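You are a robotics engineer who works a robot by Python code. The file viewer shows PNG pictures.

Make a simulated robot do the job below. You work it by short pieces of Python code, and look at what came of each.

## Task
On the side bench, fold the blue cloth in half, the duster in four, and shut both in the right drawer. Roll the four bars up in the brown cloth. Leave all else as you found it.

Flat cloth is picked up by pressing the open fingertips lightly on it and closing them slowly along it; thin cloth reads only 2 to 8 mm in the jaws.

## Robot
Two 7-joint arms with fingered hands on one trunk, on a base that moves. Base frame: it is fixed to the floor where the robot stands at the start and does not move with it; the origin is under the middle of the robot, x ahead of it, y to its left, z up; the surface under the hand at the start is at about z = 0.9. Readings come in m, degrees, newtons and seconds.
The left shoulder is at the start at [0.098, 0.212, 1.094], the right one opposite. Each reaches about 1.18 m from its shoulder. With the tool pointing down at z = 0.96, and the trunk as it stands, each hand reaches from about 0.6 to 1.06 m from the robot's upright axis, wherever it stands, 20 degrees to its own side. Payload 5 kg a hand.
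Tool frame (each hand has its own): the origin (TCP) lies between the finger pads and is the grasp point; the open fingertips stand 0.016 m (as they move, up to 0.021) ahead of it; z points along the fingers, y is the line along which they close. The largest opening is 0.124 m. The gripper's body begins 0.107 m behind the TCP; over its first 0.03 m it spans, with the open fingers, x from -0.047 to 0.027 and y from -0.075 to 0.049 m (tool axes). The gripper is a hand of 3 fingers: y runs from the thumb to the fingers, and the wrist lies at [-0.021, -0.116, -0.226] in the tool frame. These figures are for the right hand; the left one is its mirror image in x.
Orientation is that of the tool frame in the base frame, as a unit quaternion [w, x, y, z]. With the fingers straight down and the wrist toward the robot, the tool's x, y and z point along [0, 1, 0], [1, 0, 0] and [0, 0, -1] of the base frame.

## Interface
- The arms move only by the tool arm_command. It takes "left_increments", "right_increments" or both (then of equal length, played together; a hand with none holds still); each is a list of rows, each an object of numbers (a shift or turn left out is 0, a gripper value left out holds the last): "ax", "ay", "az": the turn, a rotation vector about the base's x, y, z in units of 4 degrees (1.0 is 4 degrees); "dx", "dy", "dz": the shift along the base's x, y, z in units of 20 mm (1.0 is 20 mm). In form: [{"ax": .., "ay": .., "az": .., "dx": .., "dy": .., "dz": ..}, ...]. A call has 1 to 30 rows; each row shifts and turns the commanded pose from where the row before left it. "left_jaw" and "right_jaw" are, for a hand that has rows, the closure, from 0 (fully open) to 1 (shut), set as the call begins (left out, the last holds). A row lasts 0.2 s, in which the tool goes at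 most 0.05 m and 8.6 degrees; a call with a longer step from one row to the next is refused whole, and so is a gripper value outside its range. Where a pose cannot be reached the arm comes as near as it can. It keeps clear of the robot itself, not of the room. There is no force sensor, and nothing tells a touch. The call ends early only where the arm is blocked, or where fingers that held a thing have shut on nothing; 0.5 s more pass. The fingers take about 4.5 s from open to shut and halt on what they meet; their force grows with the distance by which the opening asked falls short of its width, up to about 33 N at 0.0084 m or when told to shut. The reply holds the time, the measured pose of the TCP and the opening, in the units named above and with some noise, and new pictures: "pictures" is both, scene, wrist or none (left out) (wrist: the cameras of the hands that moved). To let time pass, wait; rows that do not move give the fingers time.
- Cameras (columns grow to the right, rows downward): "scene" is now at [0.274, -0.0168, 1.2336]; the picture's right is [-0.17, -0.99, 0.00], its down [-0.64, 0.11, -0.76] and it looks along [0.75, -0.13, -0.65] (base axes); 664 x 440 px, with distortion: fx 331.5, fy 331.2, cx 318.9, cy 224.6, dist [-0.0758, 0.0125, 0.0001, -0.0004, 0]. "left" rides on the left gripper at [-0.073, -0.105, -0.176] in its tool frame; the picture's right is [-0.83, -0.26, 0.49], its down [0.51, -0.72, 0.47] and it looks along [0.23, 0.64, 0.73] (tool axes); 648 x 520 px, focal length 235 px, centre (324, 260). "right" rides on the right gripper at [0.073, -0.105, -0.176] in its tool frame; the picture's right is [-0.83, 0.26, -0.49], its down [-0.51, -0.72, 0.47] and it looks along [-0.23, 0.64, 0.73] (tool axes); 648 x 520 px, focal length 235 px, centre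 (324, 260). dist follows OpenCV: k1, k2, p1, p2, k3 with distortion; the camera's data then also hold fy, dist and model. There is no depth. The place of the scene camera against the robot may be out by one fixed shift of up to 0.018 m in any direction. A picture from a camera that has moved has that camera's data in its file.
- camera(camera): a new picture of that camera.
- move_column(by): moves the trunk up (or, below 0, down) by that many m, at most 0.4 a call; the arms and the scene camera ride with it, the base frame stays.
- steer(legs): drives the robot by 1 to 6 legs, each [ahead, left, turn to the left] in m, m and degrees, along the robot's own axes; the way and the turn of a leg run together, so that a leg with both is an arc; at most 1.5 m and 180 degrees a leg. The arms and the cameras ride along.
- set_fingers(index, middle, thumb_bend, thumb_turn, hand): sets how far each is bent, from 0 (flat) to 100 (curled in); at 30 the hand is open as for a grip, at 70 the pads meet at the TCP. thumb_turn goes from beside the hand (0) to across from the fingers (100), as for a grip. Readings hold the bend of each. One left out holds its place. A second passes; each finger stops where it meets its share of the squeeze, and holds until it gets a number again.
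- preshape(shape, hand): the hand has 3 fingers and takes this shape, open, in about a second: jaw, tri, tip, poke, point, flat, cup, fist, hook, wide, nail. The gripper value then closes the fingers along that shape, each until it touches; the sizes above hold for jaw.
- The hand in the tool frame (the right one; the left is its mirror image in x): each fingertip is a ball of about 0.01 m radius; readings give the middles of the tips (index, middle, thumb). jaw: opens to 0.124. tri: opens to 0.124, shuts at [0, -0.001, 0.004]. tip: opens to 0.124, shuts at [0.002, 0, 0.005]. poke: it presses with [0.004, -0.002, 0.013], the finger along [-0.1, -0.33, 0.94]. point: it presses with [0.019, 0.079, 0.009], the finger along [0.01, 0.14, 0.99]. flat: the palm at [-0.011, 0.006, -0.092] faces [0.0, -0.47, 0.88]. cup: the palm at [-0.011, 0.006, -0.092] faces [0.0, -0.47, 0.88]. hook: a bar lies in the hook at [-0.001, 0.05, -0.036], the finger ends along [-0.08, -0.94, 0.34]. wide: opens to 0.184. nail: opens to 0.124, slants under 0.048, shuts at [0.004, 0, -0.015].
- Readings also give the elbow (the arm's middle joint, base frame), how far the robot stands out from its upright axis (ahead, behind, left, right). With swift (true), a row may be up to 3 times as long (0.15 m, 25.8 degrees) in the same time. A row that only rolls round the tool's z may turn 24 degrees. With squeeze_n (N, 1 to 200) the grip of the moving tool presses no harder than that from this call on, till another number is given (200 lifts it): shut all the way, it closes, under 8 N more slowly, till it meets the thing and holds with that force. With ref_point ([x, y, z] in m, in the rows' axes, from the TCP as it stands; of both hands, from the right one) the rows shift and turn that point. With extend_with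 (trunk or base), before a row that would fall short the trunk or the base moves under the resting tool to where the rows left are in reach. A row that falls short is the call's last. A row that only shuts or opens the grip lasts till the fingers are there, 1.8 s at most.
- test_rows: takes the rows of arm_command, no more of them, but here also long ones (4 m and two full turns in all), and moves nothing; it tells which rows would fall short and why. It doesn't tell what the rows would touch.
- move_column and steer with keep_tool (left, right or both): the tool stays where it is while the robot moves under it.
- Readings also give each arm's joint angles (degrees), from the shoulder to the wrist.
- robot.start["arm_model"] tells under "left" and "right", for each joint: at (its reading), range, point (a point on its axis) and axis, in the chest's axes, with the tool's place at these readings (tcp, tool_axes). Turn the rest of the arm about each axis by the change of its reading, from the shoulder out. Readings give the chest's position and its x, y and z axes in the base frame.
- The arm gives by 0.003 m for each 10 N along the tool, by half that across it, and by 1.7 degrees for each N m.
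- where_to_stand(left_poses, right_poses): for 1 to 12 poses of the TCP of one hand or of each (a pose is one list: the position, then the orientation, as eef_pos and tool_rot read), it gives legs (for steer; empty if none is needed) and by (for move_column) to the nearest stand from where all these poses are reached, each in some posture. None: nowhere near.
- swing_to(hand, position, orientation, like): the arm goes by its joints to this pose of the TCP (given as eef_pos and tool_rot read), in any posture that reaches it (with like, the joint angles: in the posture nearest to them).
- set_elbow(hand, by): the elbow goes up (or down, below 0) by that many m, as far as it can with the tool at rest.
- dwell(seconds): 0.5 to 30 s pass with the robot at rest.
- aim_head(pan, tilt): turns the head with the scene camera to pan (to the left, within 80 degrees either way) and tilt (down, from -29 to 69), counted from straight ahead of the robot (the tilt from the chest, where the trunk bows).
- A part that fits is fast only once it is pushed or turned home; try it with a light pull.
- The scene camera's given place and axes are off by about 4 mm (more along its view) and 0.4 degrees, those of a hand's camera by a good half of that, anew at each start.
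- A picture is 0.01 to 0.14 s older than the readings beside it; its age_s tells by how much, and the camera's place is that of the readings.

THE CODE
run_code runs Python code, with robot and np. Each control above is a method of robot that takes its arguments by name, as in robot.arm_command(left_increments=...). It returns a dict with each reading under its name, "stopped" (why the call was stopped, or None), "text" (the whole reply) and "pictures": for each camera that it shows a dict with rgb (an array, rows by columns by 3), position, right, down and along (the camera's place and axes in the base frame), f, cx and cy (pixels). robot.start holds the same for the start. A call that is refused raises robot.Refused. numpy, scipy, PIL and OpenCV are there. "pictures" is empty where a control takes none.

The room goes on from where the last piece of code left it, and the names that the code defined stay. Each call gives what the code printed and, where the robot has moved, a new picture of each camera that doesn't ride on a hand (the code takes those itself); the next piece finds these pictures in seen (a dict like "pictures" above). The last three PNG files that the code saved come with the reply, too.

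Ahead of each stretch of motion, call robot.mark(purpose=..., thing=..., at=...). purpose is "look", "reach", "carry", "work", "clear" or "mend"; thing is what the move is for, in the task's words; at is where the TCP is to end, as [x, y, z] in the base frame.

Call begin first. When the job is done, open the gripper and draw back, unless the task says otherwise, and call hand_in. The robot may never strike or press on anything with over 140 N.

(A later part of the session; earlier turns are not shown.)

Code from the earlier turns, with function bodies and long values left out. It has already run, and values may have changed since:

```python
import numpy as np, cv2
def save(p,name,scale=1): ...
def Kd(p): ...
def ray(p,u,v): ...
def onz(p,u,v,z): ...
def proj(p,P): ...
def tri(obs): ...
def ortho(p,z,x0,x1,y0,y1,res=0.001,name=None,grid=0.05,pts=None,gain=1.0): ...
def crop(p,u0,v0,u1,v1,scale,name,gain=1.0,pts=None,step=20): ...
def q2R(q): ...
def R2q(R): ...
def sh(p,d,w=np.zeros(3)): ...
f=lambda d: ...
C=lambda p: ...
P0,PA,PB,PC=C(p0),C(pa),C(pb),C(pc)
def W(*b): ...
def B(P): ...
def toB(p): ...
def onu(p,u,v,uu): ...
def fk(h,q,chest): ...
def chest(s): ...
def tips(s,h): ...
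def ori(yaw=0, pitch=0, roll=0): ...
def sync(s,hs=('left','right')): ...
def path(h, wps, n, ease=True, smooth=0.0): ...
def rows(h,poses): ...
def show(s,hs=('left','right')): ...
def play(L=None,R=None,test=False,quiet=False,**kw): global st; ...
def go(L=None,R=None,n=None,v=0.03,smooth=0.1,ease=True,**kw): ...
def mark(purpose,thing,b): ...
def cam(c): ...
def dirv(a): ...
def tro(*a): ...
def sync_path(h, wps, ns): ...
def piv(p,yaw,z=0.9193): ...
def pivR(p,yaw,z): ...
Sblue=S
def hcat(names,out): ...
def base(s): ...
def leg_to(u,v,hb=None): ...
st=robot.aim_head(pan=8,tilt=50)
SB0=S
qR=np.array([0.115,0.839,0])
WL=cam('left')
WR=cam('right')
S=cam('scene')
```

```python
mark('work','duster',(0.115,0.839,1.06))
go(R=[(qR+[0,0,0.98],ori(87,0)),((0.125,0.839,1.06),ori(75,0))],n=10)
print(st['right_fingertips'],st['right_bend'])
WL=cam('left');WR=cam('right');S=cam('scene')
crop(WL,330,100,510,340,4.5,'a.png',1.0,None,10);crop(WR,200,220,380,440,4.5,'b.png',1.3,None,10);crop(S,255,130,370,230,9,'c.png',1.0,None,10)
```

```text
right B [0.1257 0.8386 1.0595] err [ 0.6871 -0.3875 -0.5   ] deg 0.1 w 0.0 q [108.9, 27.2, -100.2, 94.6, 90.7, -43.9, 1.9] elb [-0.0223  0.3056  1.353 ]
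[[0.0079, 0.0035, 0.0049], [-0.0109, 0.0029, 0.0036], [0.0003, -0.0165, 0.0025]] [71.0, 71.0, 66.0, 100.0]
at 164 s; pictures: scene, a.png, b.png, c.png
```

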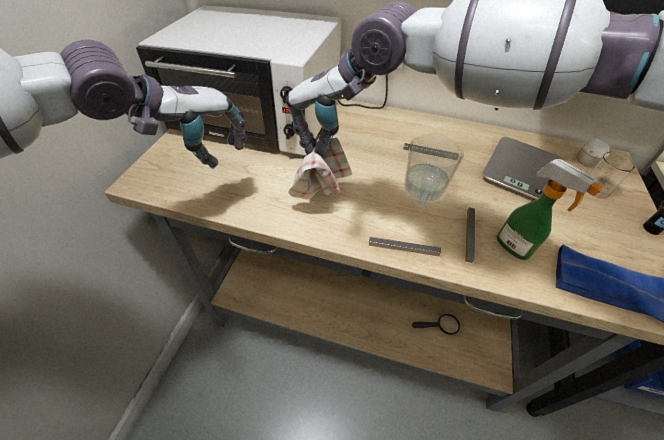

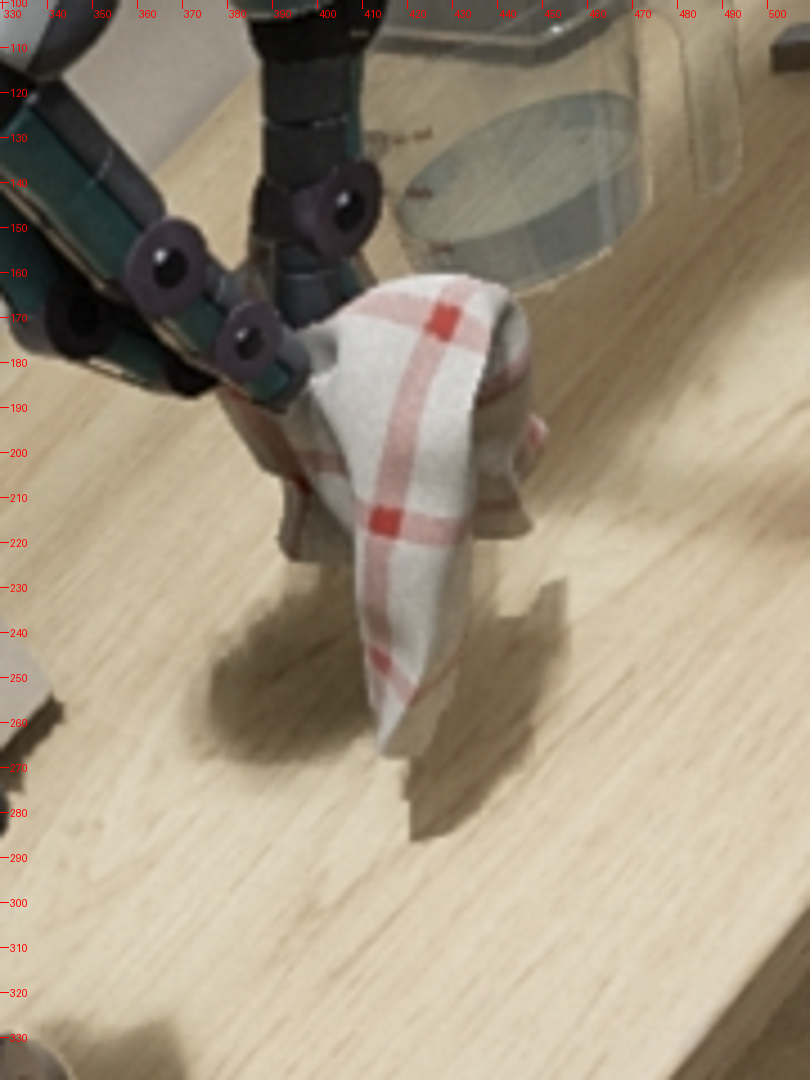

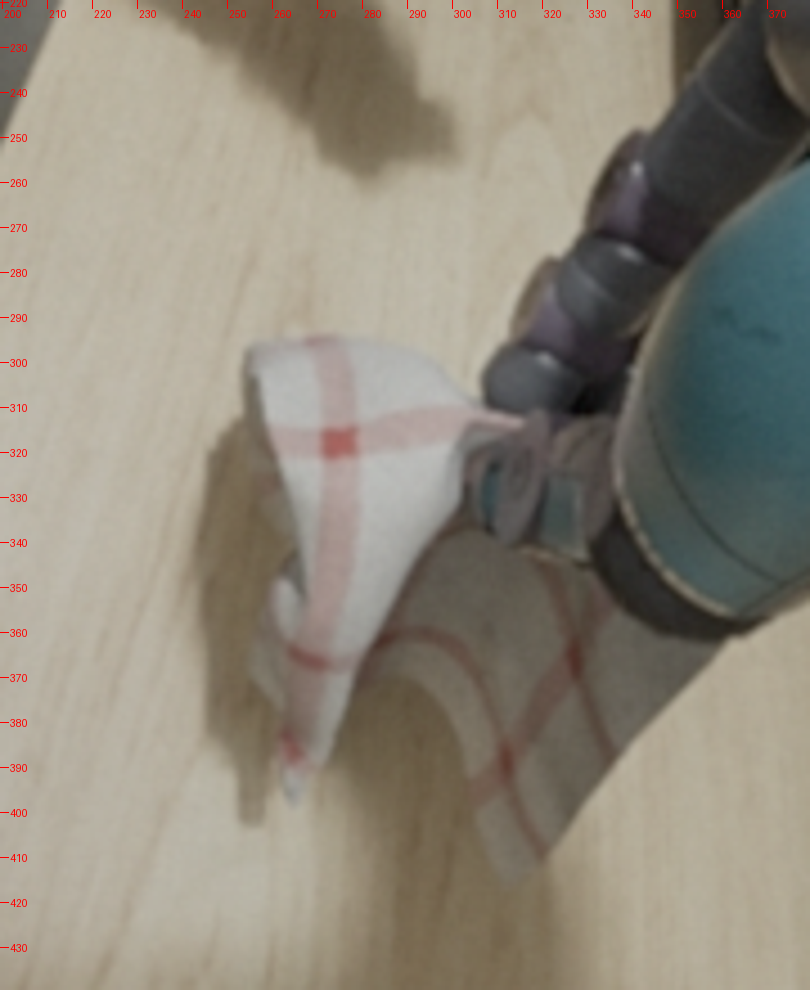

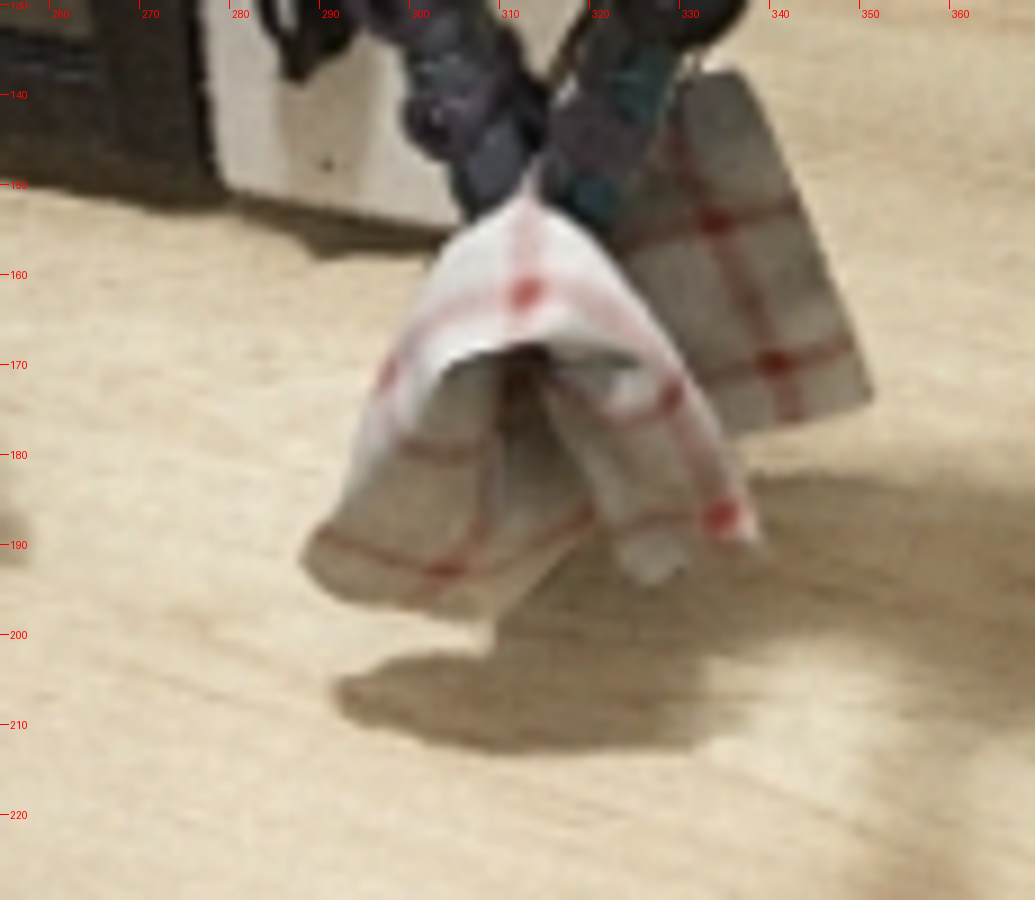

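```python
Rw=[((0.16,0.825,1.06),ori(40,20)),((0.195,0.815,1.045),ori(5,45))]
R2=[((0.18,0.815,1.015),ori(5,45)),((0.125,0.815,0.965),ori(5,45)),((0.08,0.815,0.928),ori(5,42))]
r=go(R=Rw+R2,n=26,test=True)
if 'every row' in r['text']:
    mark('work','duster',(0.08,0.815,0.928))
    go(R=Rw,n=16)
    WL=cam('left');WR=cam('right');S=cam('scene')
    crop(WL,300,100,480,340,4.5,'a.png',1.0,None,10);crop(WR,200,220,420,440,4.5,'b.png',1.3,None,10);crop(S,275,110,390,210,9,'c.png',1.0,None,10)
```

```text
every row is in reach
right fingertips at the last pose, as now bent (base frame): [[0.665, 0.358, 0.926], [0.662, 0.34, 0.926], [0.649, 0.352, 0.915]]
right B [0.1954 0.8145 1.0443] err [ 0.3762 -0.5261 -0.7   ] deg 0.4 w 0.0 q [84.1, 23.6, -92.0, 106.6, -14.1, -87.8, 94.3] elb [-0.0488  0.3314  1.17  ]
at 169 s; pictures: scene, a.png, b.png, c.png
```

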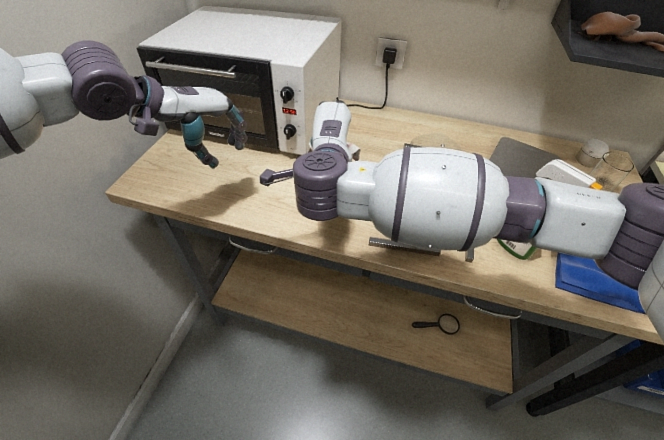

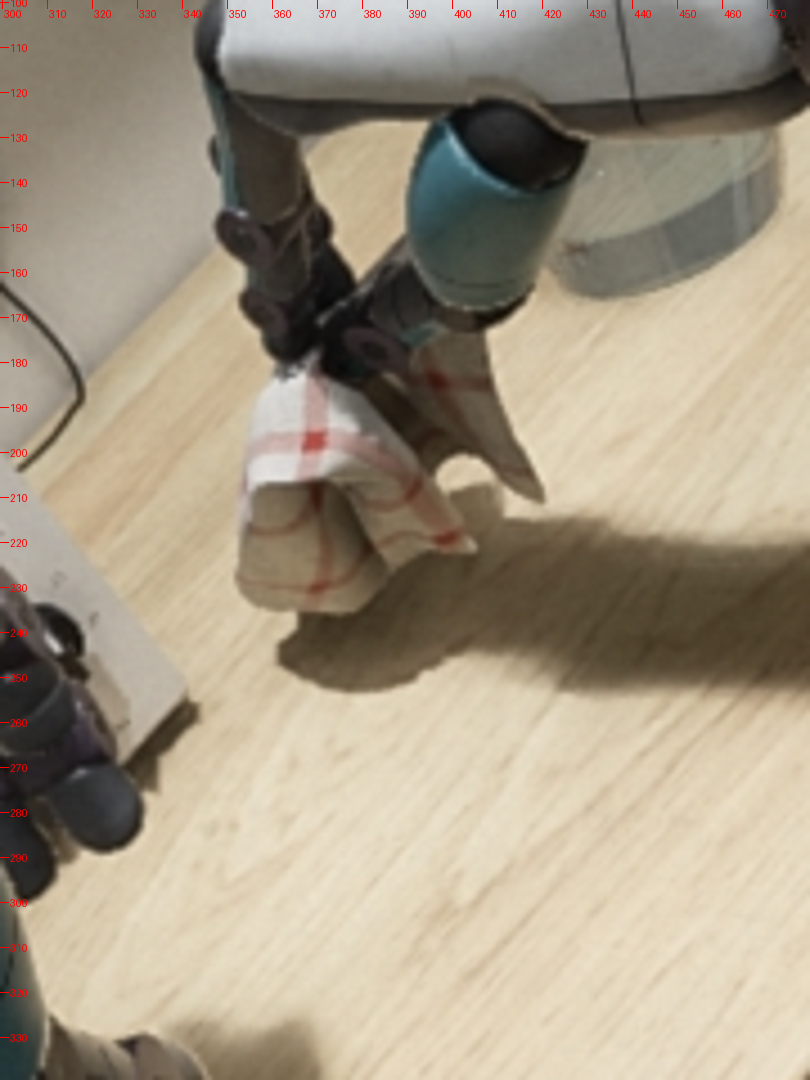

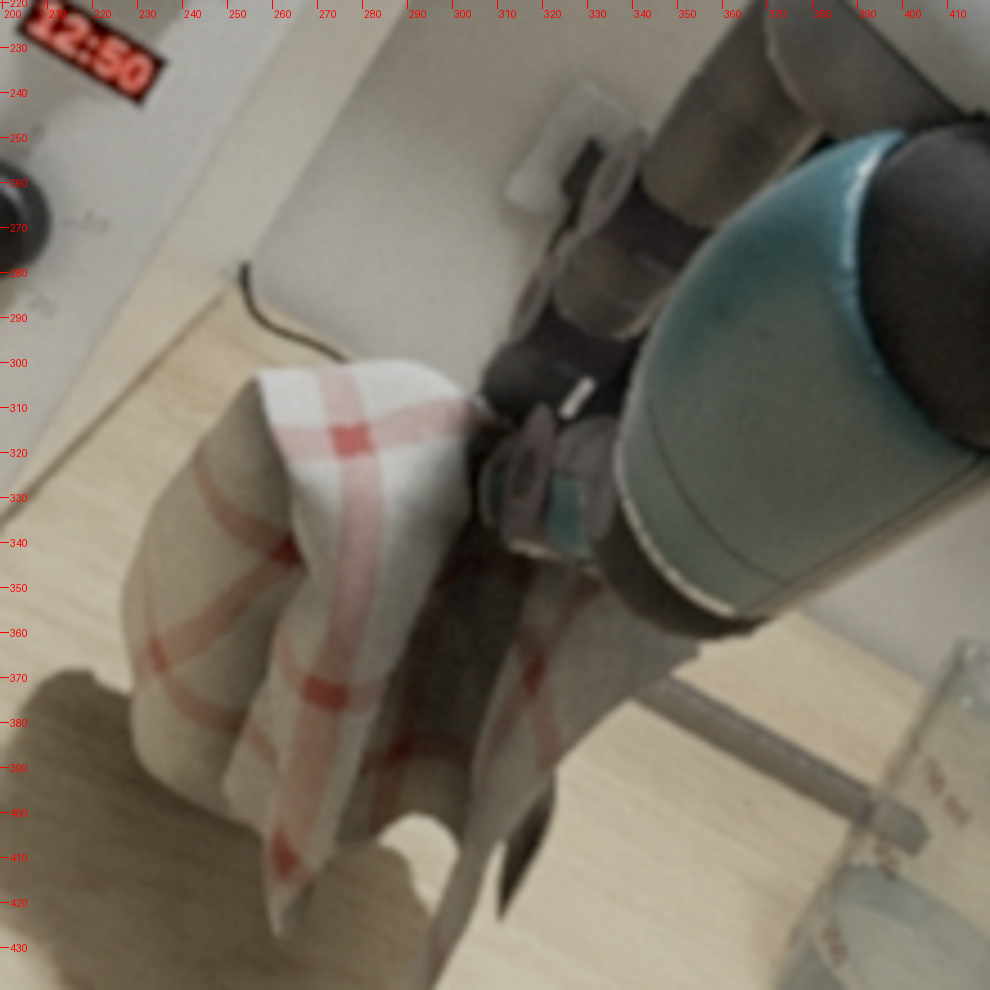

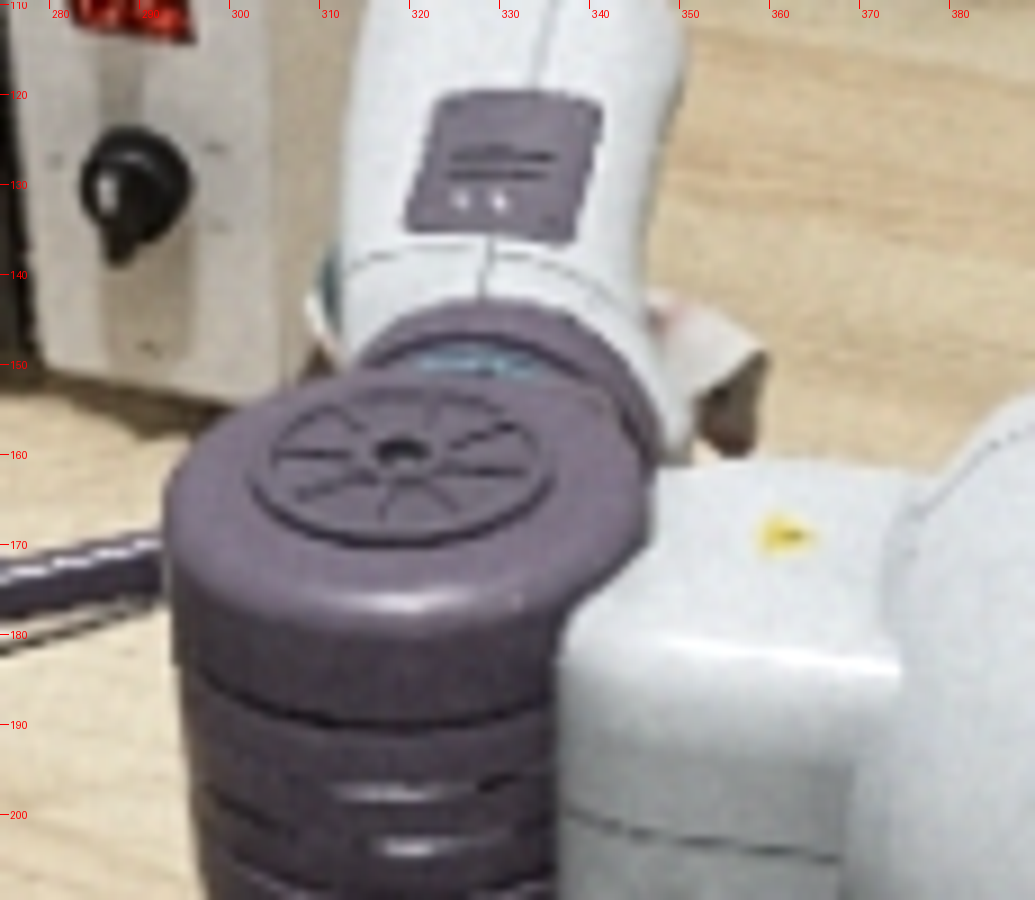

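```python
Rw=[((0.235,0.812,1.032),ori(5,45)),((0.19,0.812,1.0),None),((0.12,0.812,0.956),None),((0.065,0.812,0.928),ori(5,42))]
play(R=sync_path('right',Rw,[3,4,6,5]))
WL=cam('left');WR=cam('right');S=cam('scene')
crop(WL,360,160,560,340,5,'a.png',0.9,None,10);crop(WR,200,220,420,440,4.5,'b.png',1.3,None,10);crop(S,265,150,390,250,8,'c.png',1.0,None,10)
```

```text
right B [0.0666 0.8113 0.9276] err [ 1.6087 -0.7004 -0.4   ] deg 0.3 w 0.0 q [73.8, 21.6, -99.4, 112.2, -23.8, -98.1, 98.5] elb [-0.0859  0.3405  1.0909]
at 173 s; pictures: scene, a.png, b.png, c.png
```

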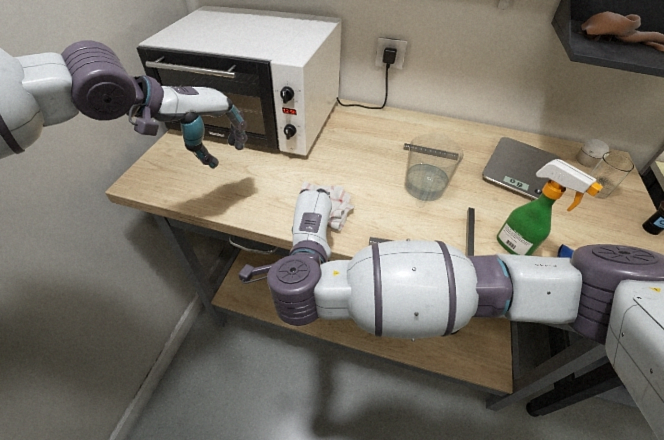

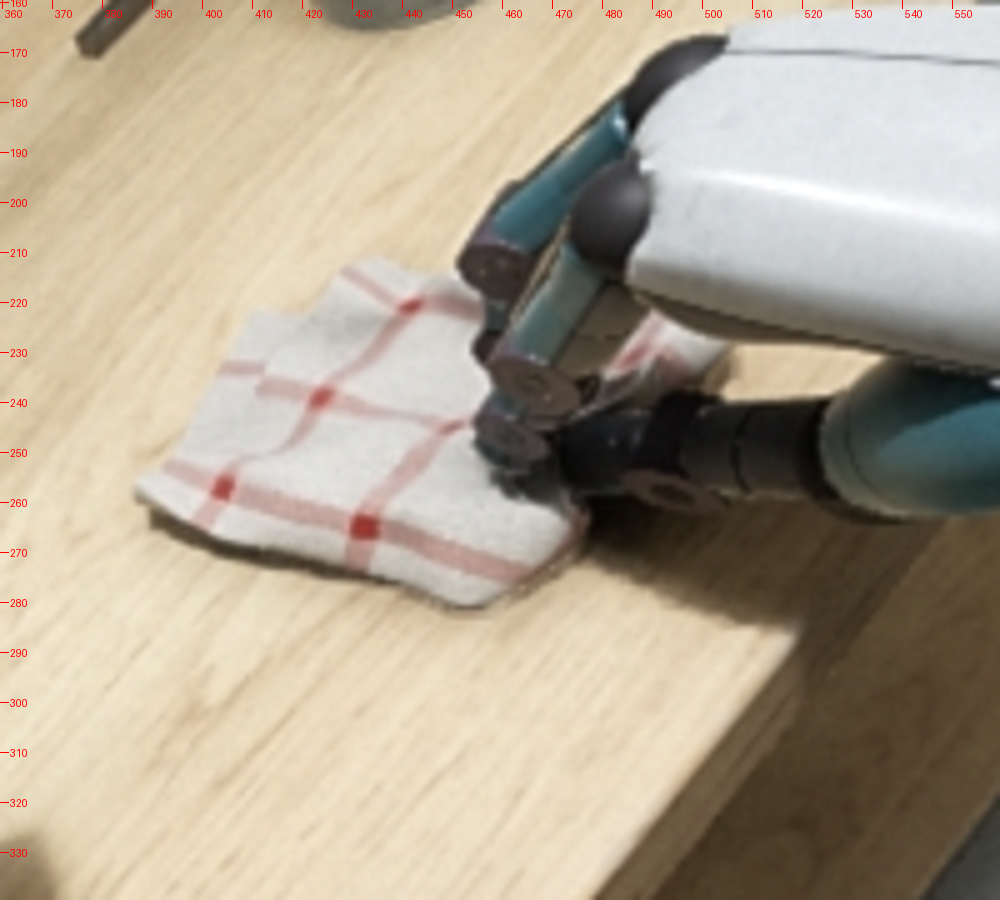

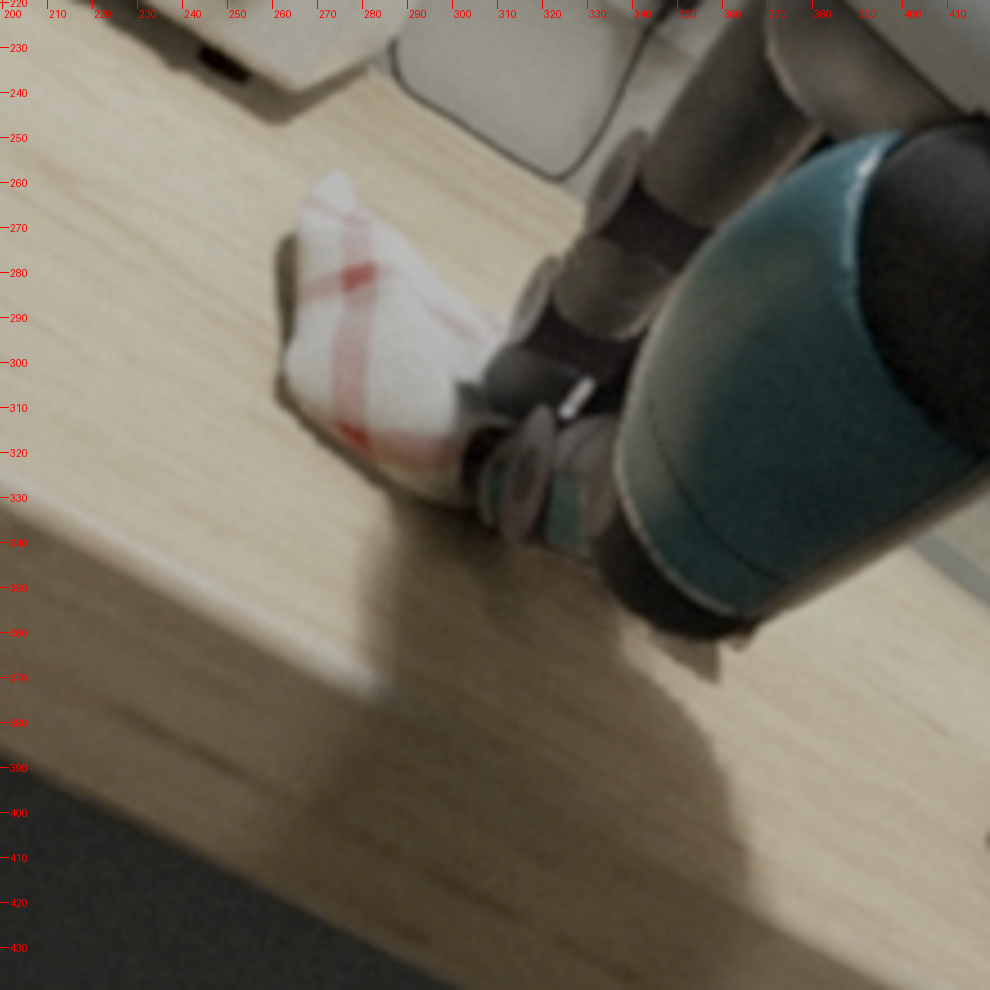

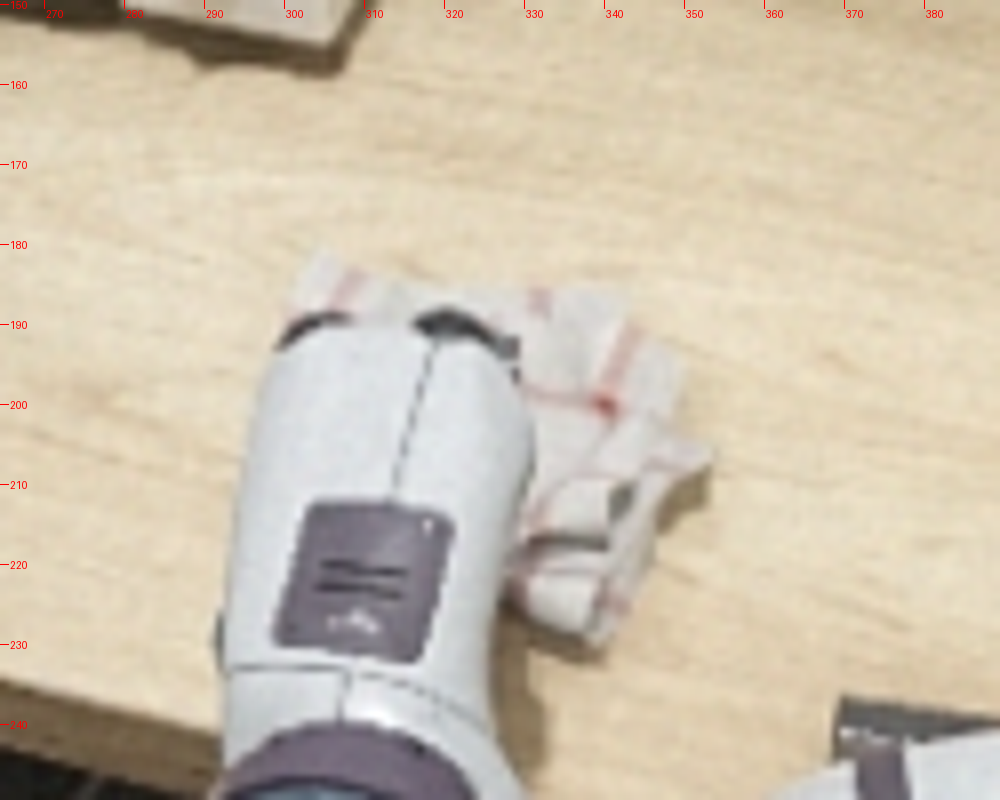

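```python
mark('clear','duster',(0.05,0.79,1.0))
go(R=[((0.048,0.812,0.941),None)],n=7,right_jaw=0.62,quiet=True)
go(R=[((0.035,0.81,0.975),ori(5,35)),((0.07,0.77,1.02),ori(12,5))],n=8)
WL=cam('left');WR=cam('right');S=cam('scene')
crop(WL,370,170,530,310,6.5,'a.png',0.8,None,10);crop(WR,170,190,350,370,5.5,'b.png',1.1,None,10);ortho(S,0.908,0.0,0.24,0.70,0.94,0.0003,'c.png',gain=0.9,grid=0.02)
```

```text
right B [0.0705 0.7691 1.0203] err [ 0.4931 -0.9431  0.3   ] deg 0.2 w 0.0482 q [82.0, 29.4, -77.3, 117.9, 30.4, -92.2, 77.4] elb [-0.0609  0.2829  1.1698]
at 178 s; pictures: scene, a.png, b.png, c.png
```

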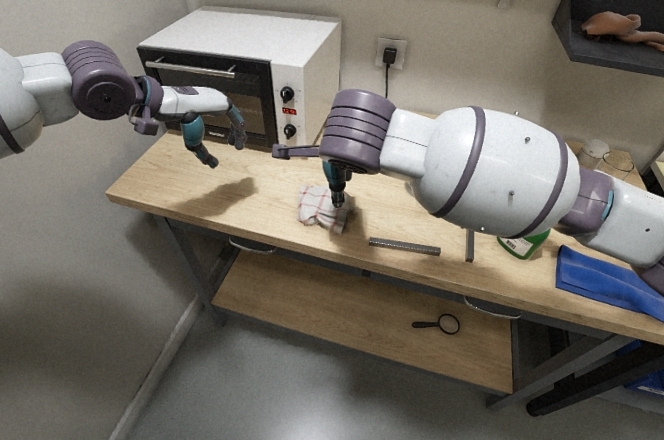

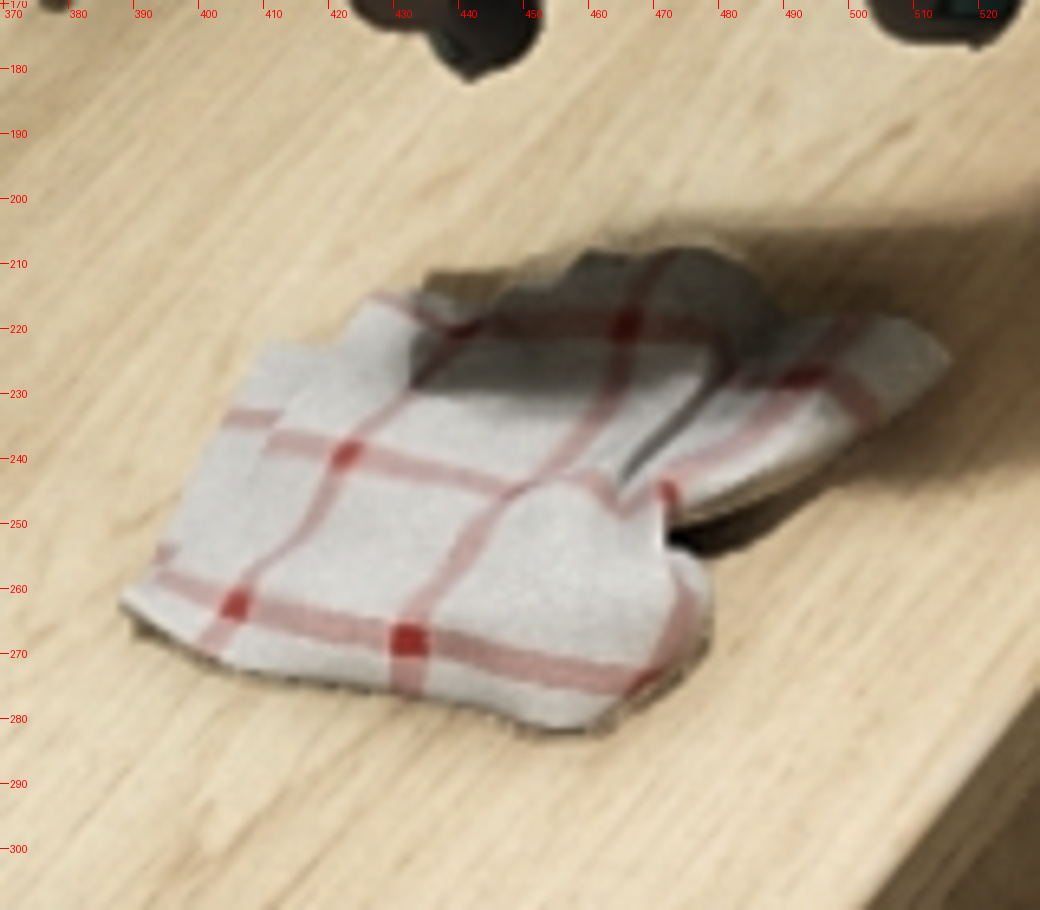

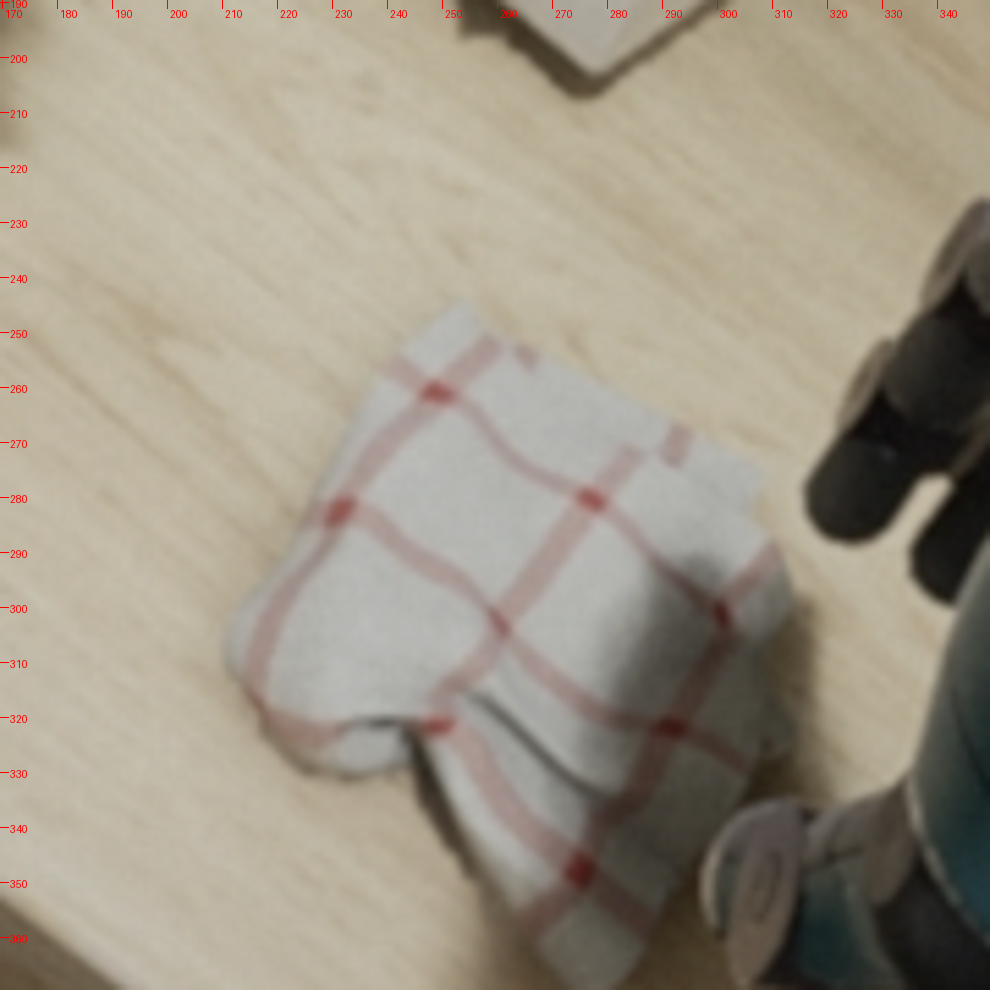

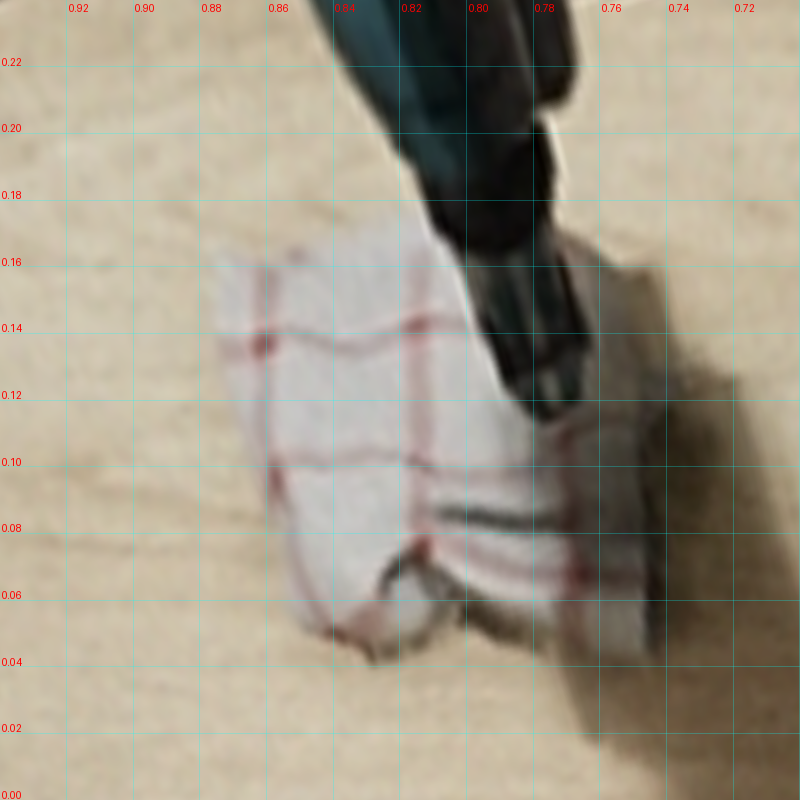

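```python
crop(SB0,440,275,560,345,9,'a.png',1.6,None,10);crop(P0,250,305,400,355,8,'b.png',1.6,None,10);crop(Sblue,210,260,320,310,10,'c.png',1.6,None,10)
```

```text
at 178 s; pictures: a.png, b.png, c.png
```

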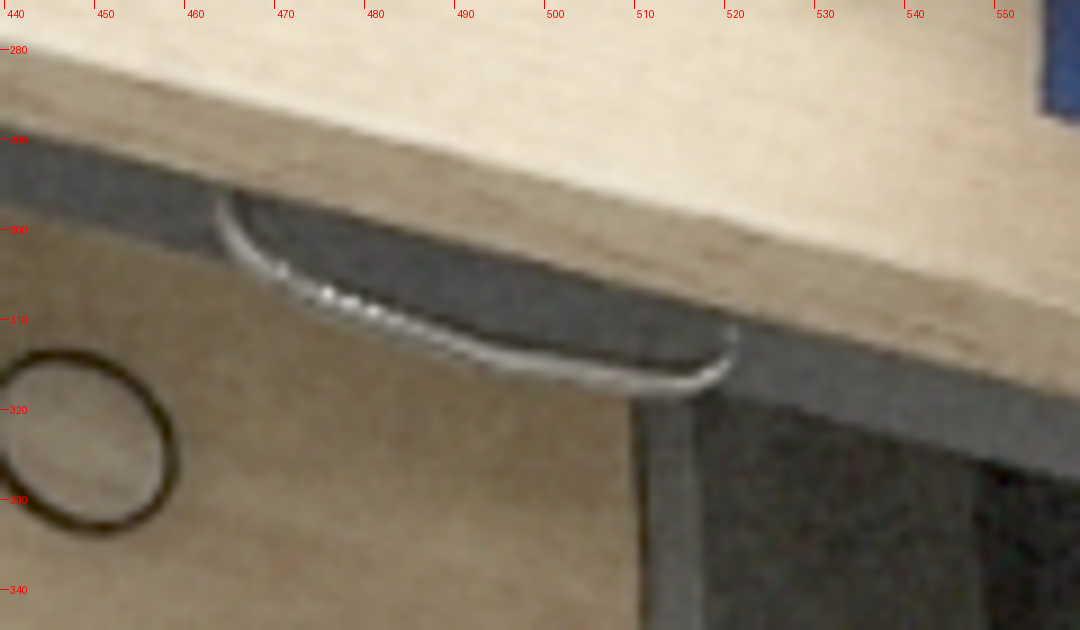

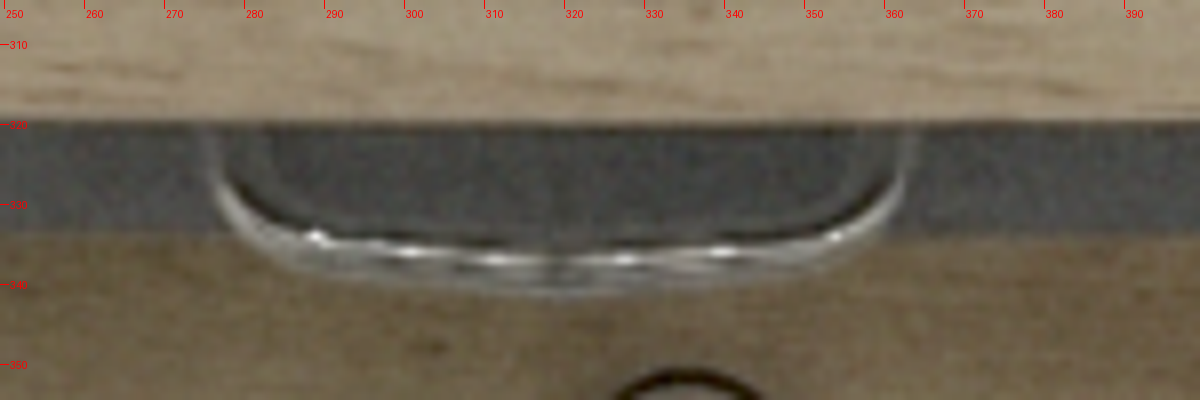

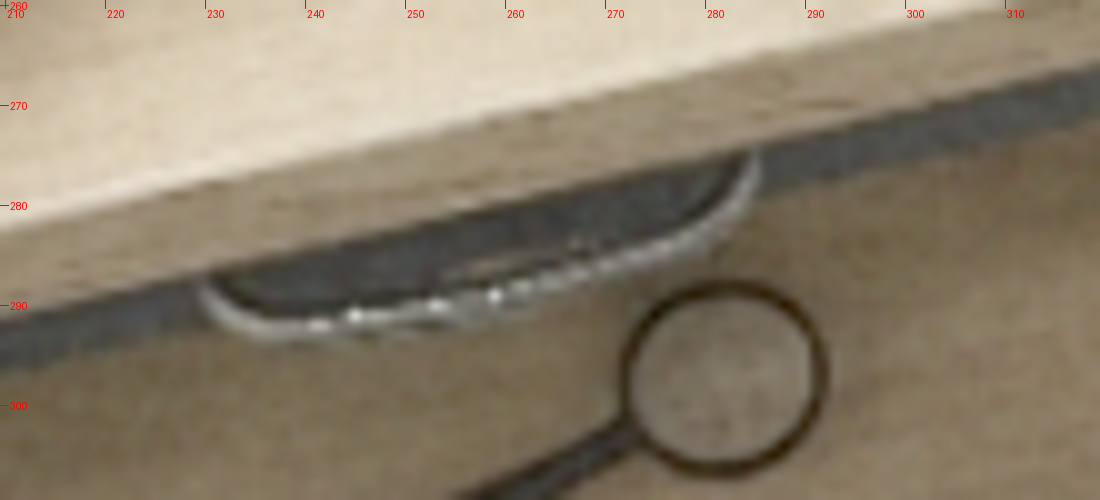

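```python
P0B=toB(P0)
print('mid',tri([(P0B,319,338.3),(Sblue,259,289),(SB0,490,313)]))
print('left end',tri([(P0B,277,327),(Sblue,230.5,289),(SB0,464.3,298.5)]))
print('right end',tri([(P0B,361.5,327),(Sblue,284.5,277),(SB0,520.5,312.5)]))
def line_uz(obs):
    # horizontal line along v seen in several pictures -> (u,z)
    A=[];b=[]
    for p,u,v in obs:
        o,w=ray(p,u,v);A.append([w[2],-w[0]]);b.append(w[2]*o[0]-w[0]*o[2])
    return np.linalg.lstsq(np.array(A),np.array(b),rcond=None)[0]
print('top underside',line_uz([(P0B,319,319.7),(Sblue,259,279.5),(SB0,490,302)]))
print('drawer bottom',line_uz([(P0B,260,333.7),(Sblue,300,274.8),(SB0,450,300)]))
print('handle bar',line_uz([(P0B,319,338.3),(Sblue,259,289),(SB0,490,313)]))
for n,(u,v) in dict(gap=(137,326),right=(493,330)).items():
    o,w=ray(P0B,u,v);print(n,o+w*(0.04-o[0])/w[0])
```

```text
mid (array([0.0218, 0.385 , 0.7831]), [0.001, 0.0003, 0.0008])
left end (array([0.0347, 0.4463, 0.7924]), [0.0009, 0.0013, 0.0006])
right end (array([0.0312, 0.3237, 0.7978]), [0.0009, 0.0022, 0.0013])
top underside [-0.0019  0.8658]
drawer bottom [0.0781 0.7022]
handle bar [0.0232 0.7808]
gap [0.04   0.6608 0.7816]
right [0.04   0.1166 0.7721]
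at 178 s; pictures: none, as the robot has not moved
```

```python
mark('reach','right drawer',(0.0,0.62,1.0))
go(R=[((0.02,0.66,1.0),ori(45,12))],n=9)
WL=cam('left');WR=cam('right');S=cam('scene')
print(proj(WR,np.array([[0.17,0.87,0.905],[0.04,0.87,0.905],[0.04,0.74,0.905],[0.17,0.74,0.905]])))
crop(WL,370,170,530,310,6.5,'a.png',0.8,None,10);crop(WR,180,130,340,290,6.5,'b.png',1.0,None,10);crop(S,285,170,365,240,13,'c.png',0.8,None,10)
```

```text
right B [0.0205 0.6584 1.0005] err [ 0.5129 -1.6043  0.5   ] deg 0.4 w 0.0482 q [77.7, 55.0, -79.2, 130.9, 34.5, -54.7, 50.0] elb [-0.1623  0.0963  1.2021]
[[299.2762 221.3892]
 [234.5196 217.6787]
 [267.223  288.0261]
 [332.4122 276.0545]]
at 180 s; pictures: scene, a.png, b.png, c.png
```

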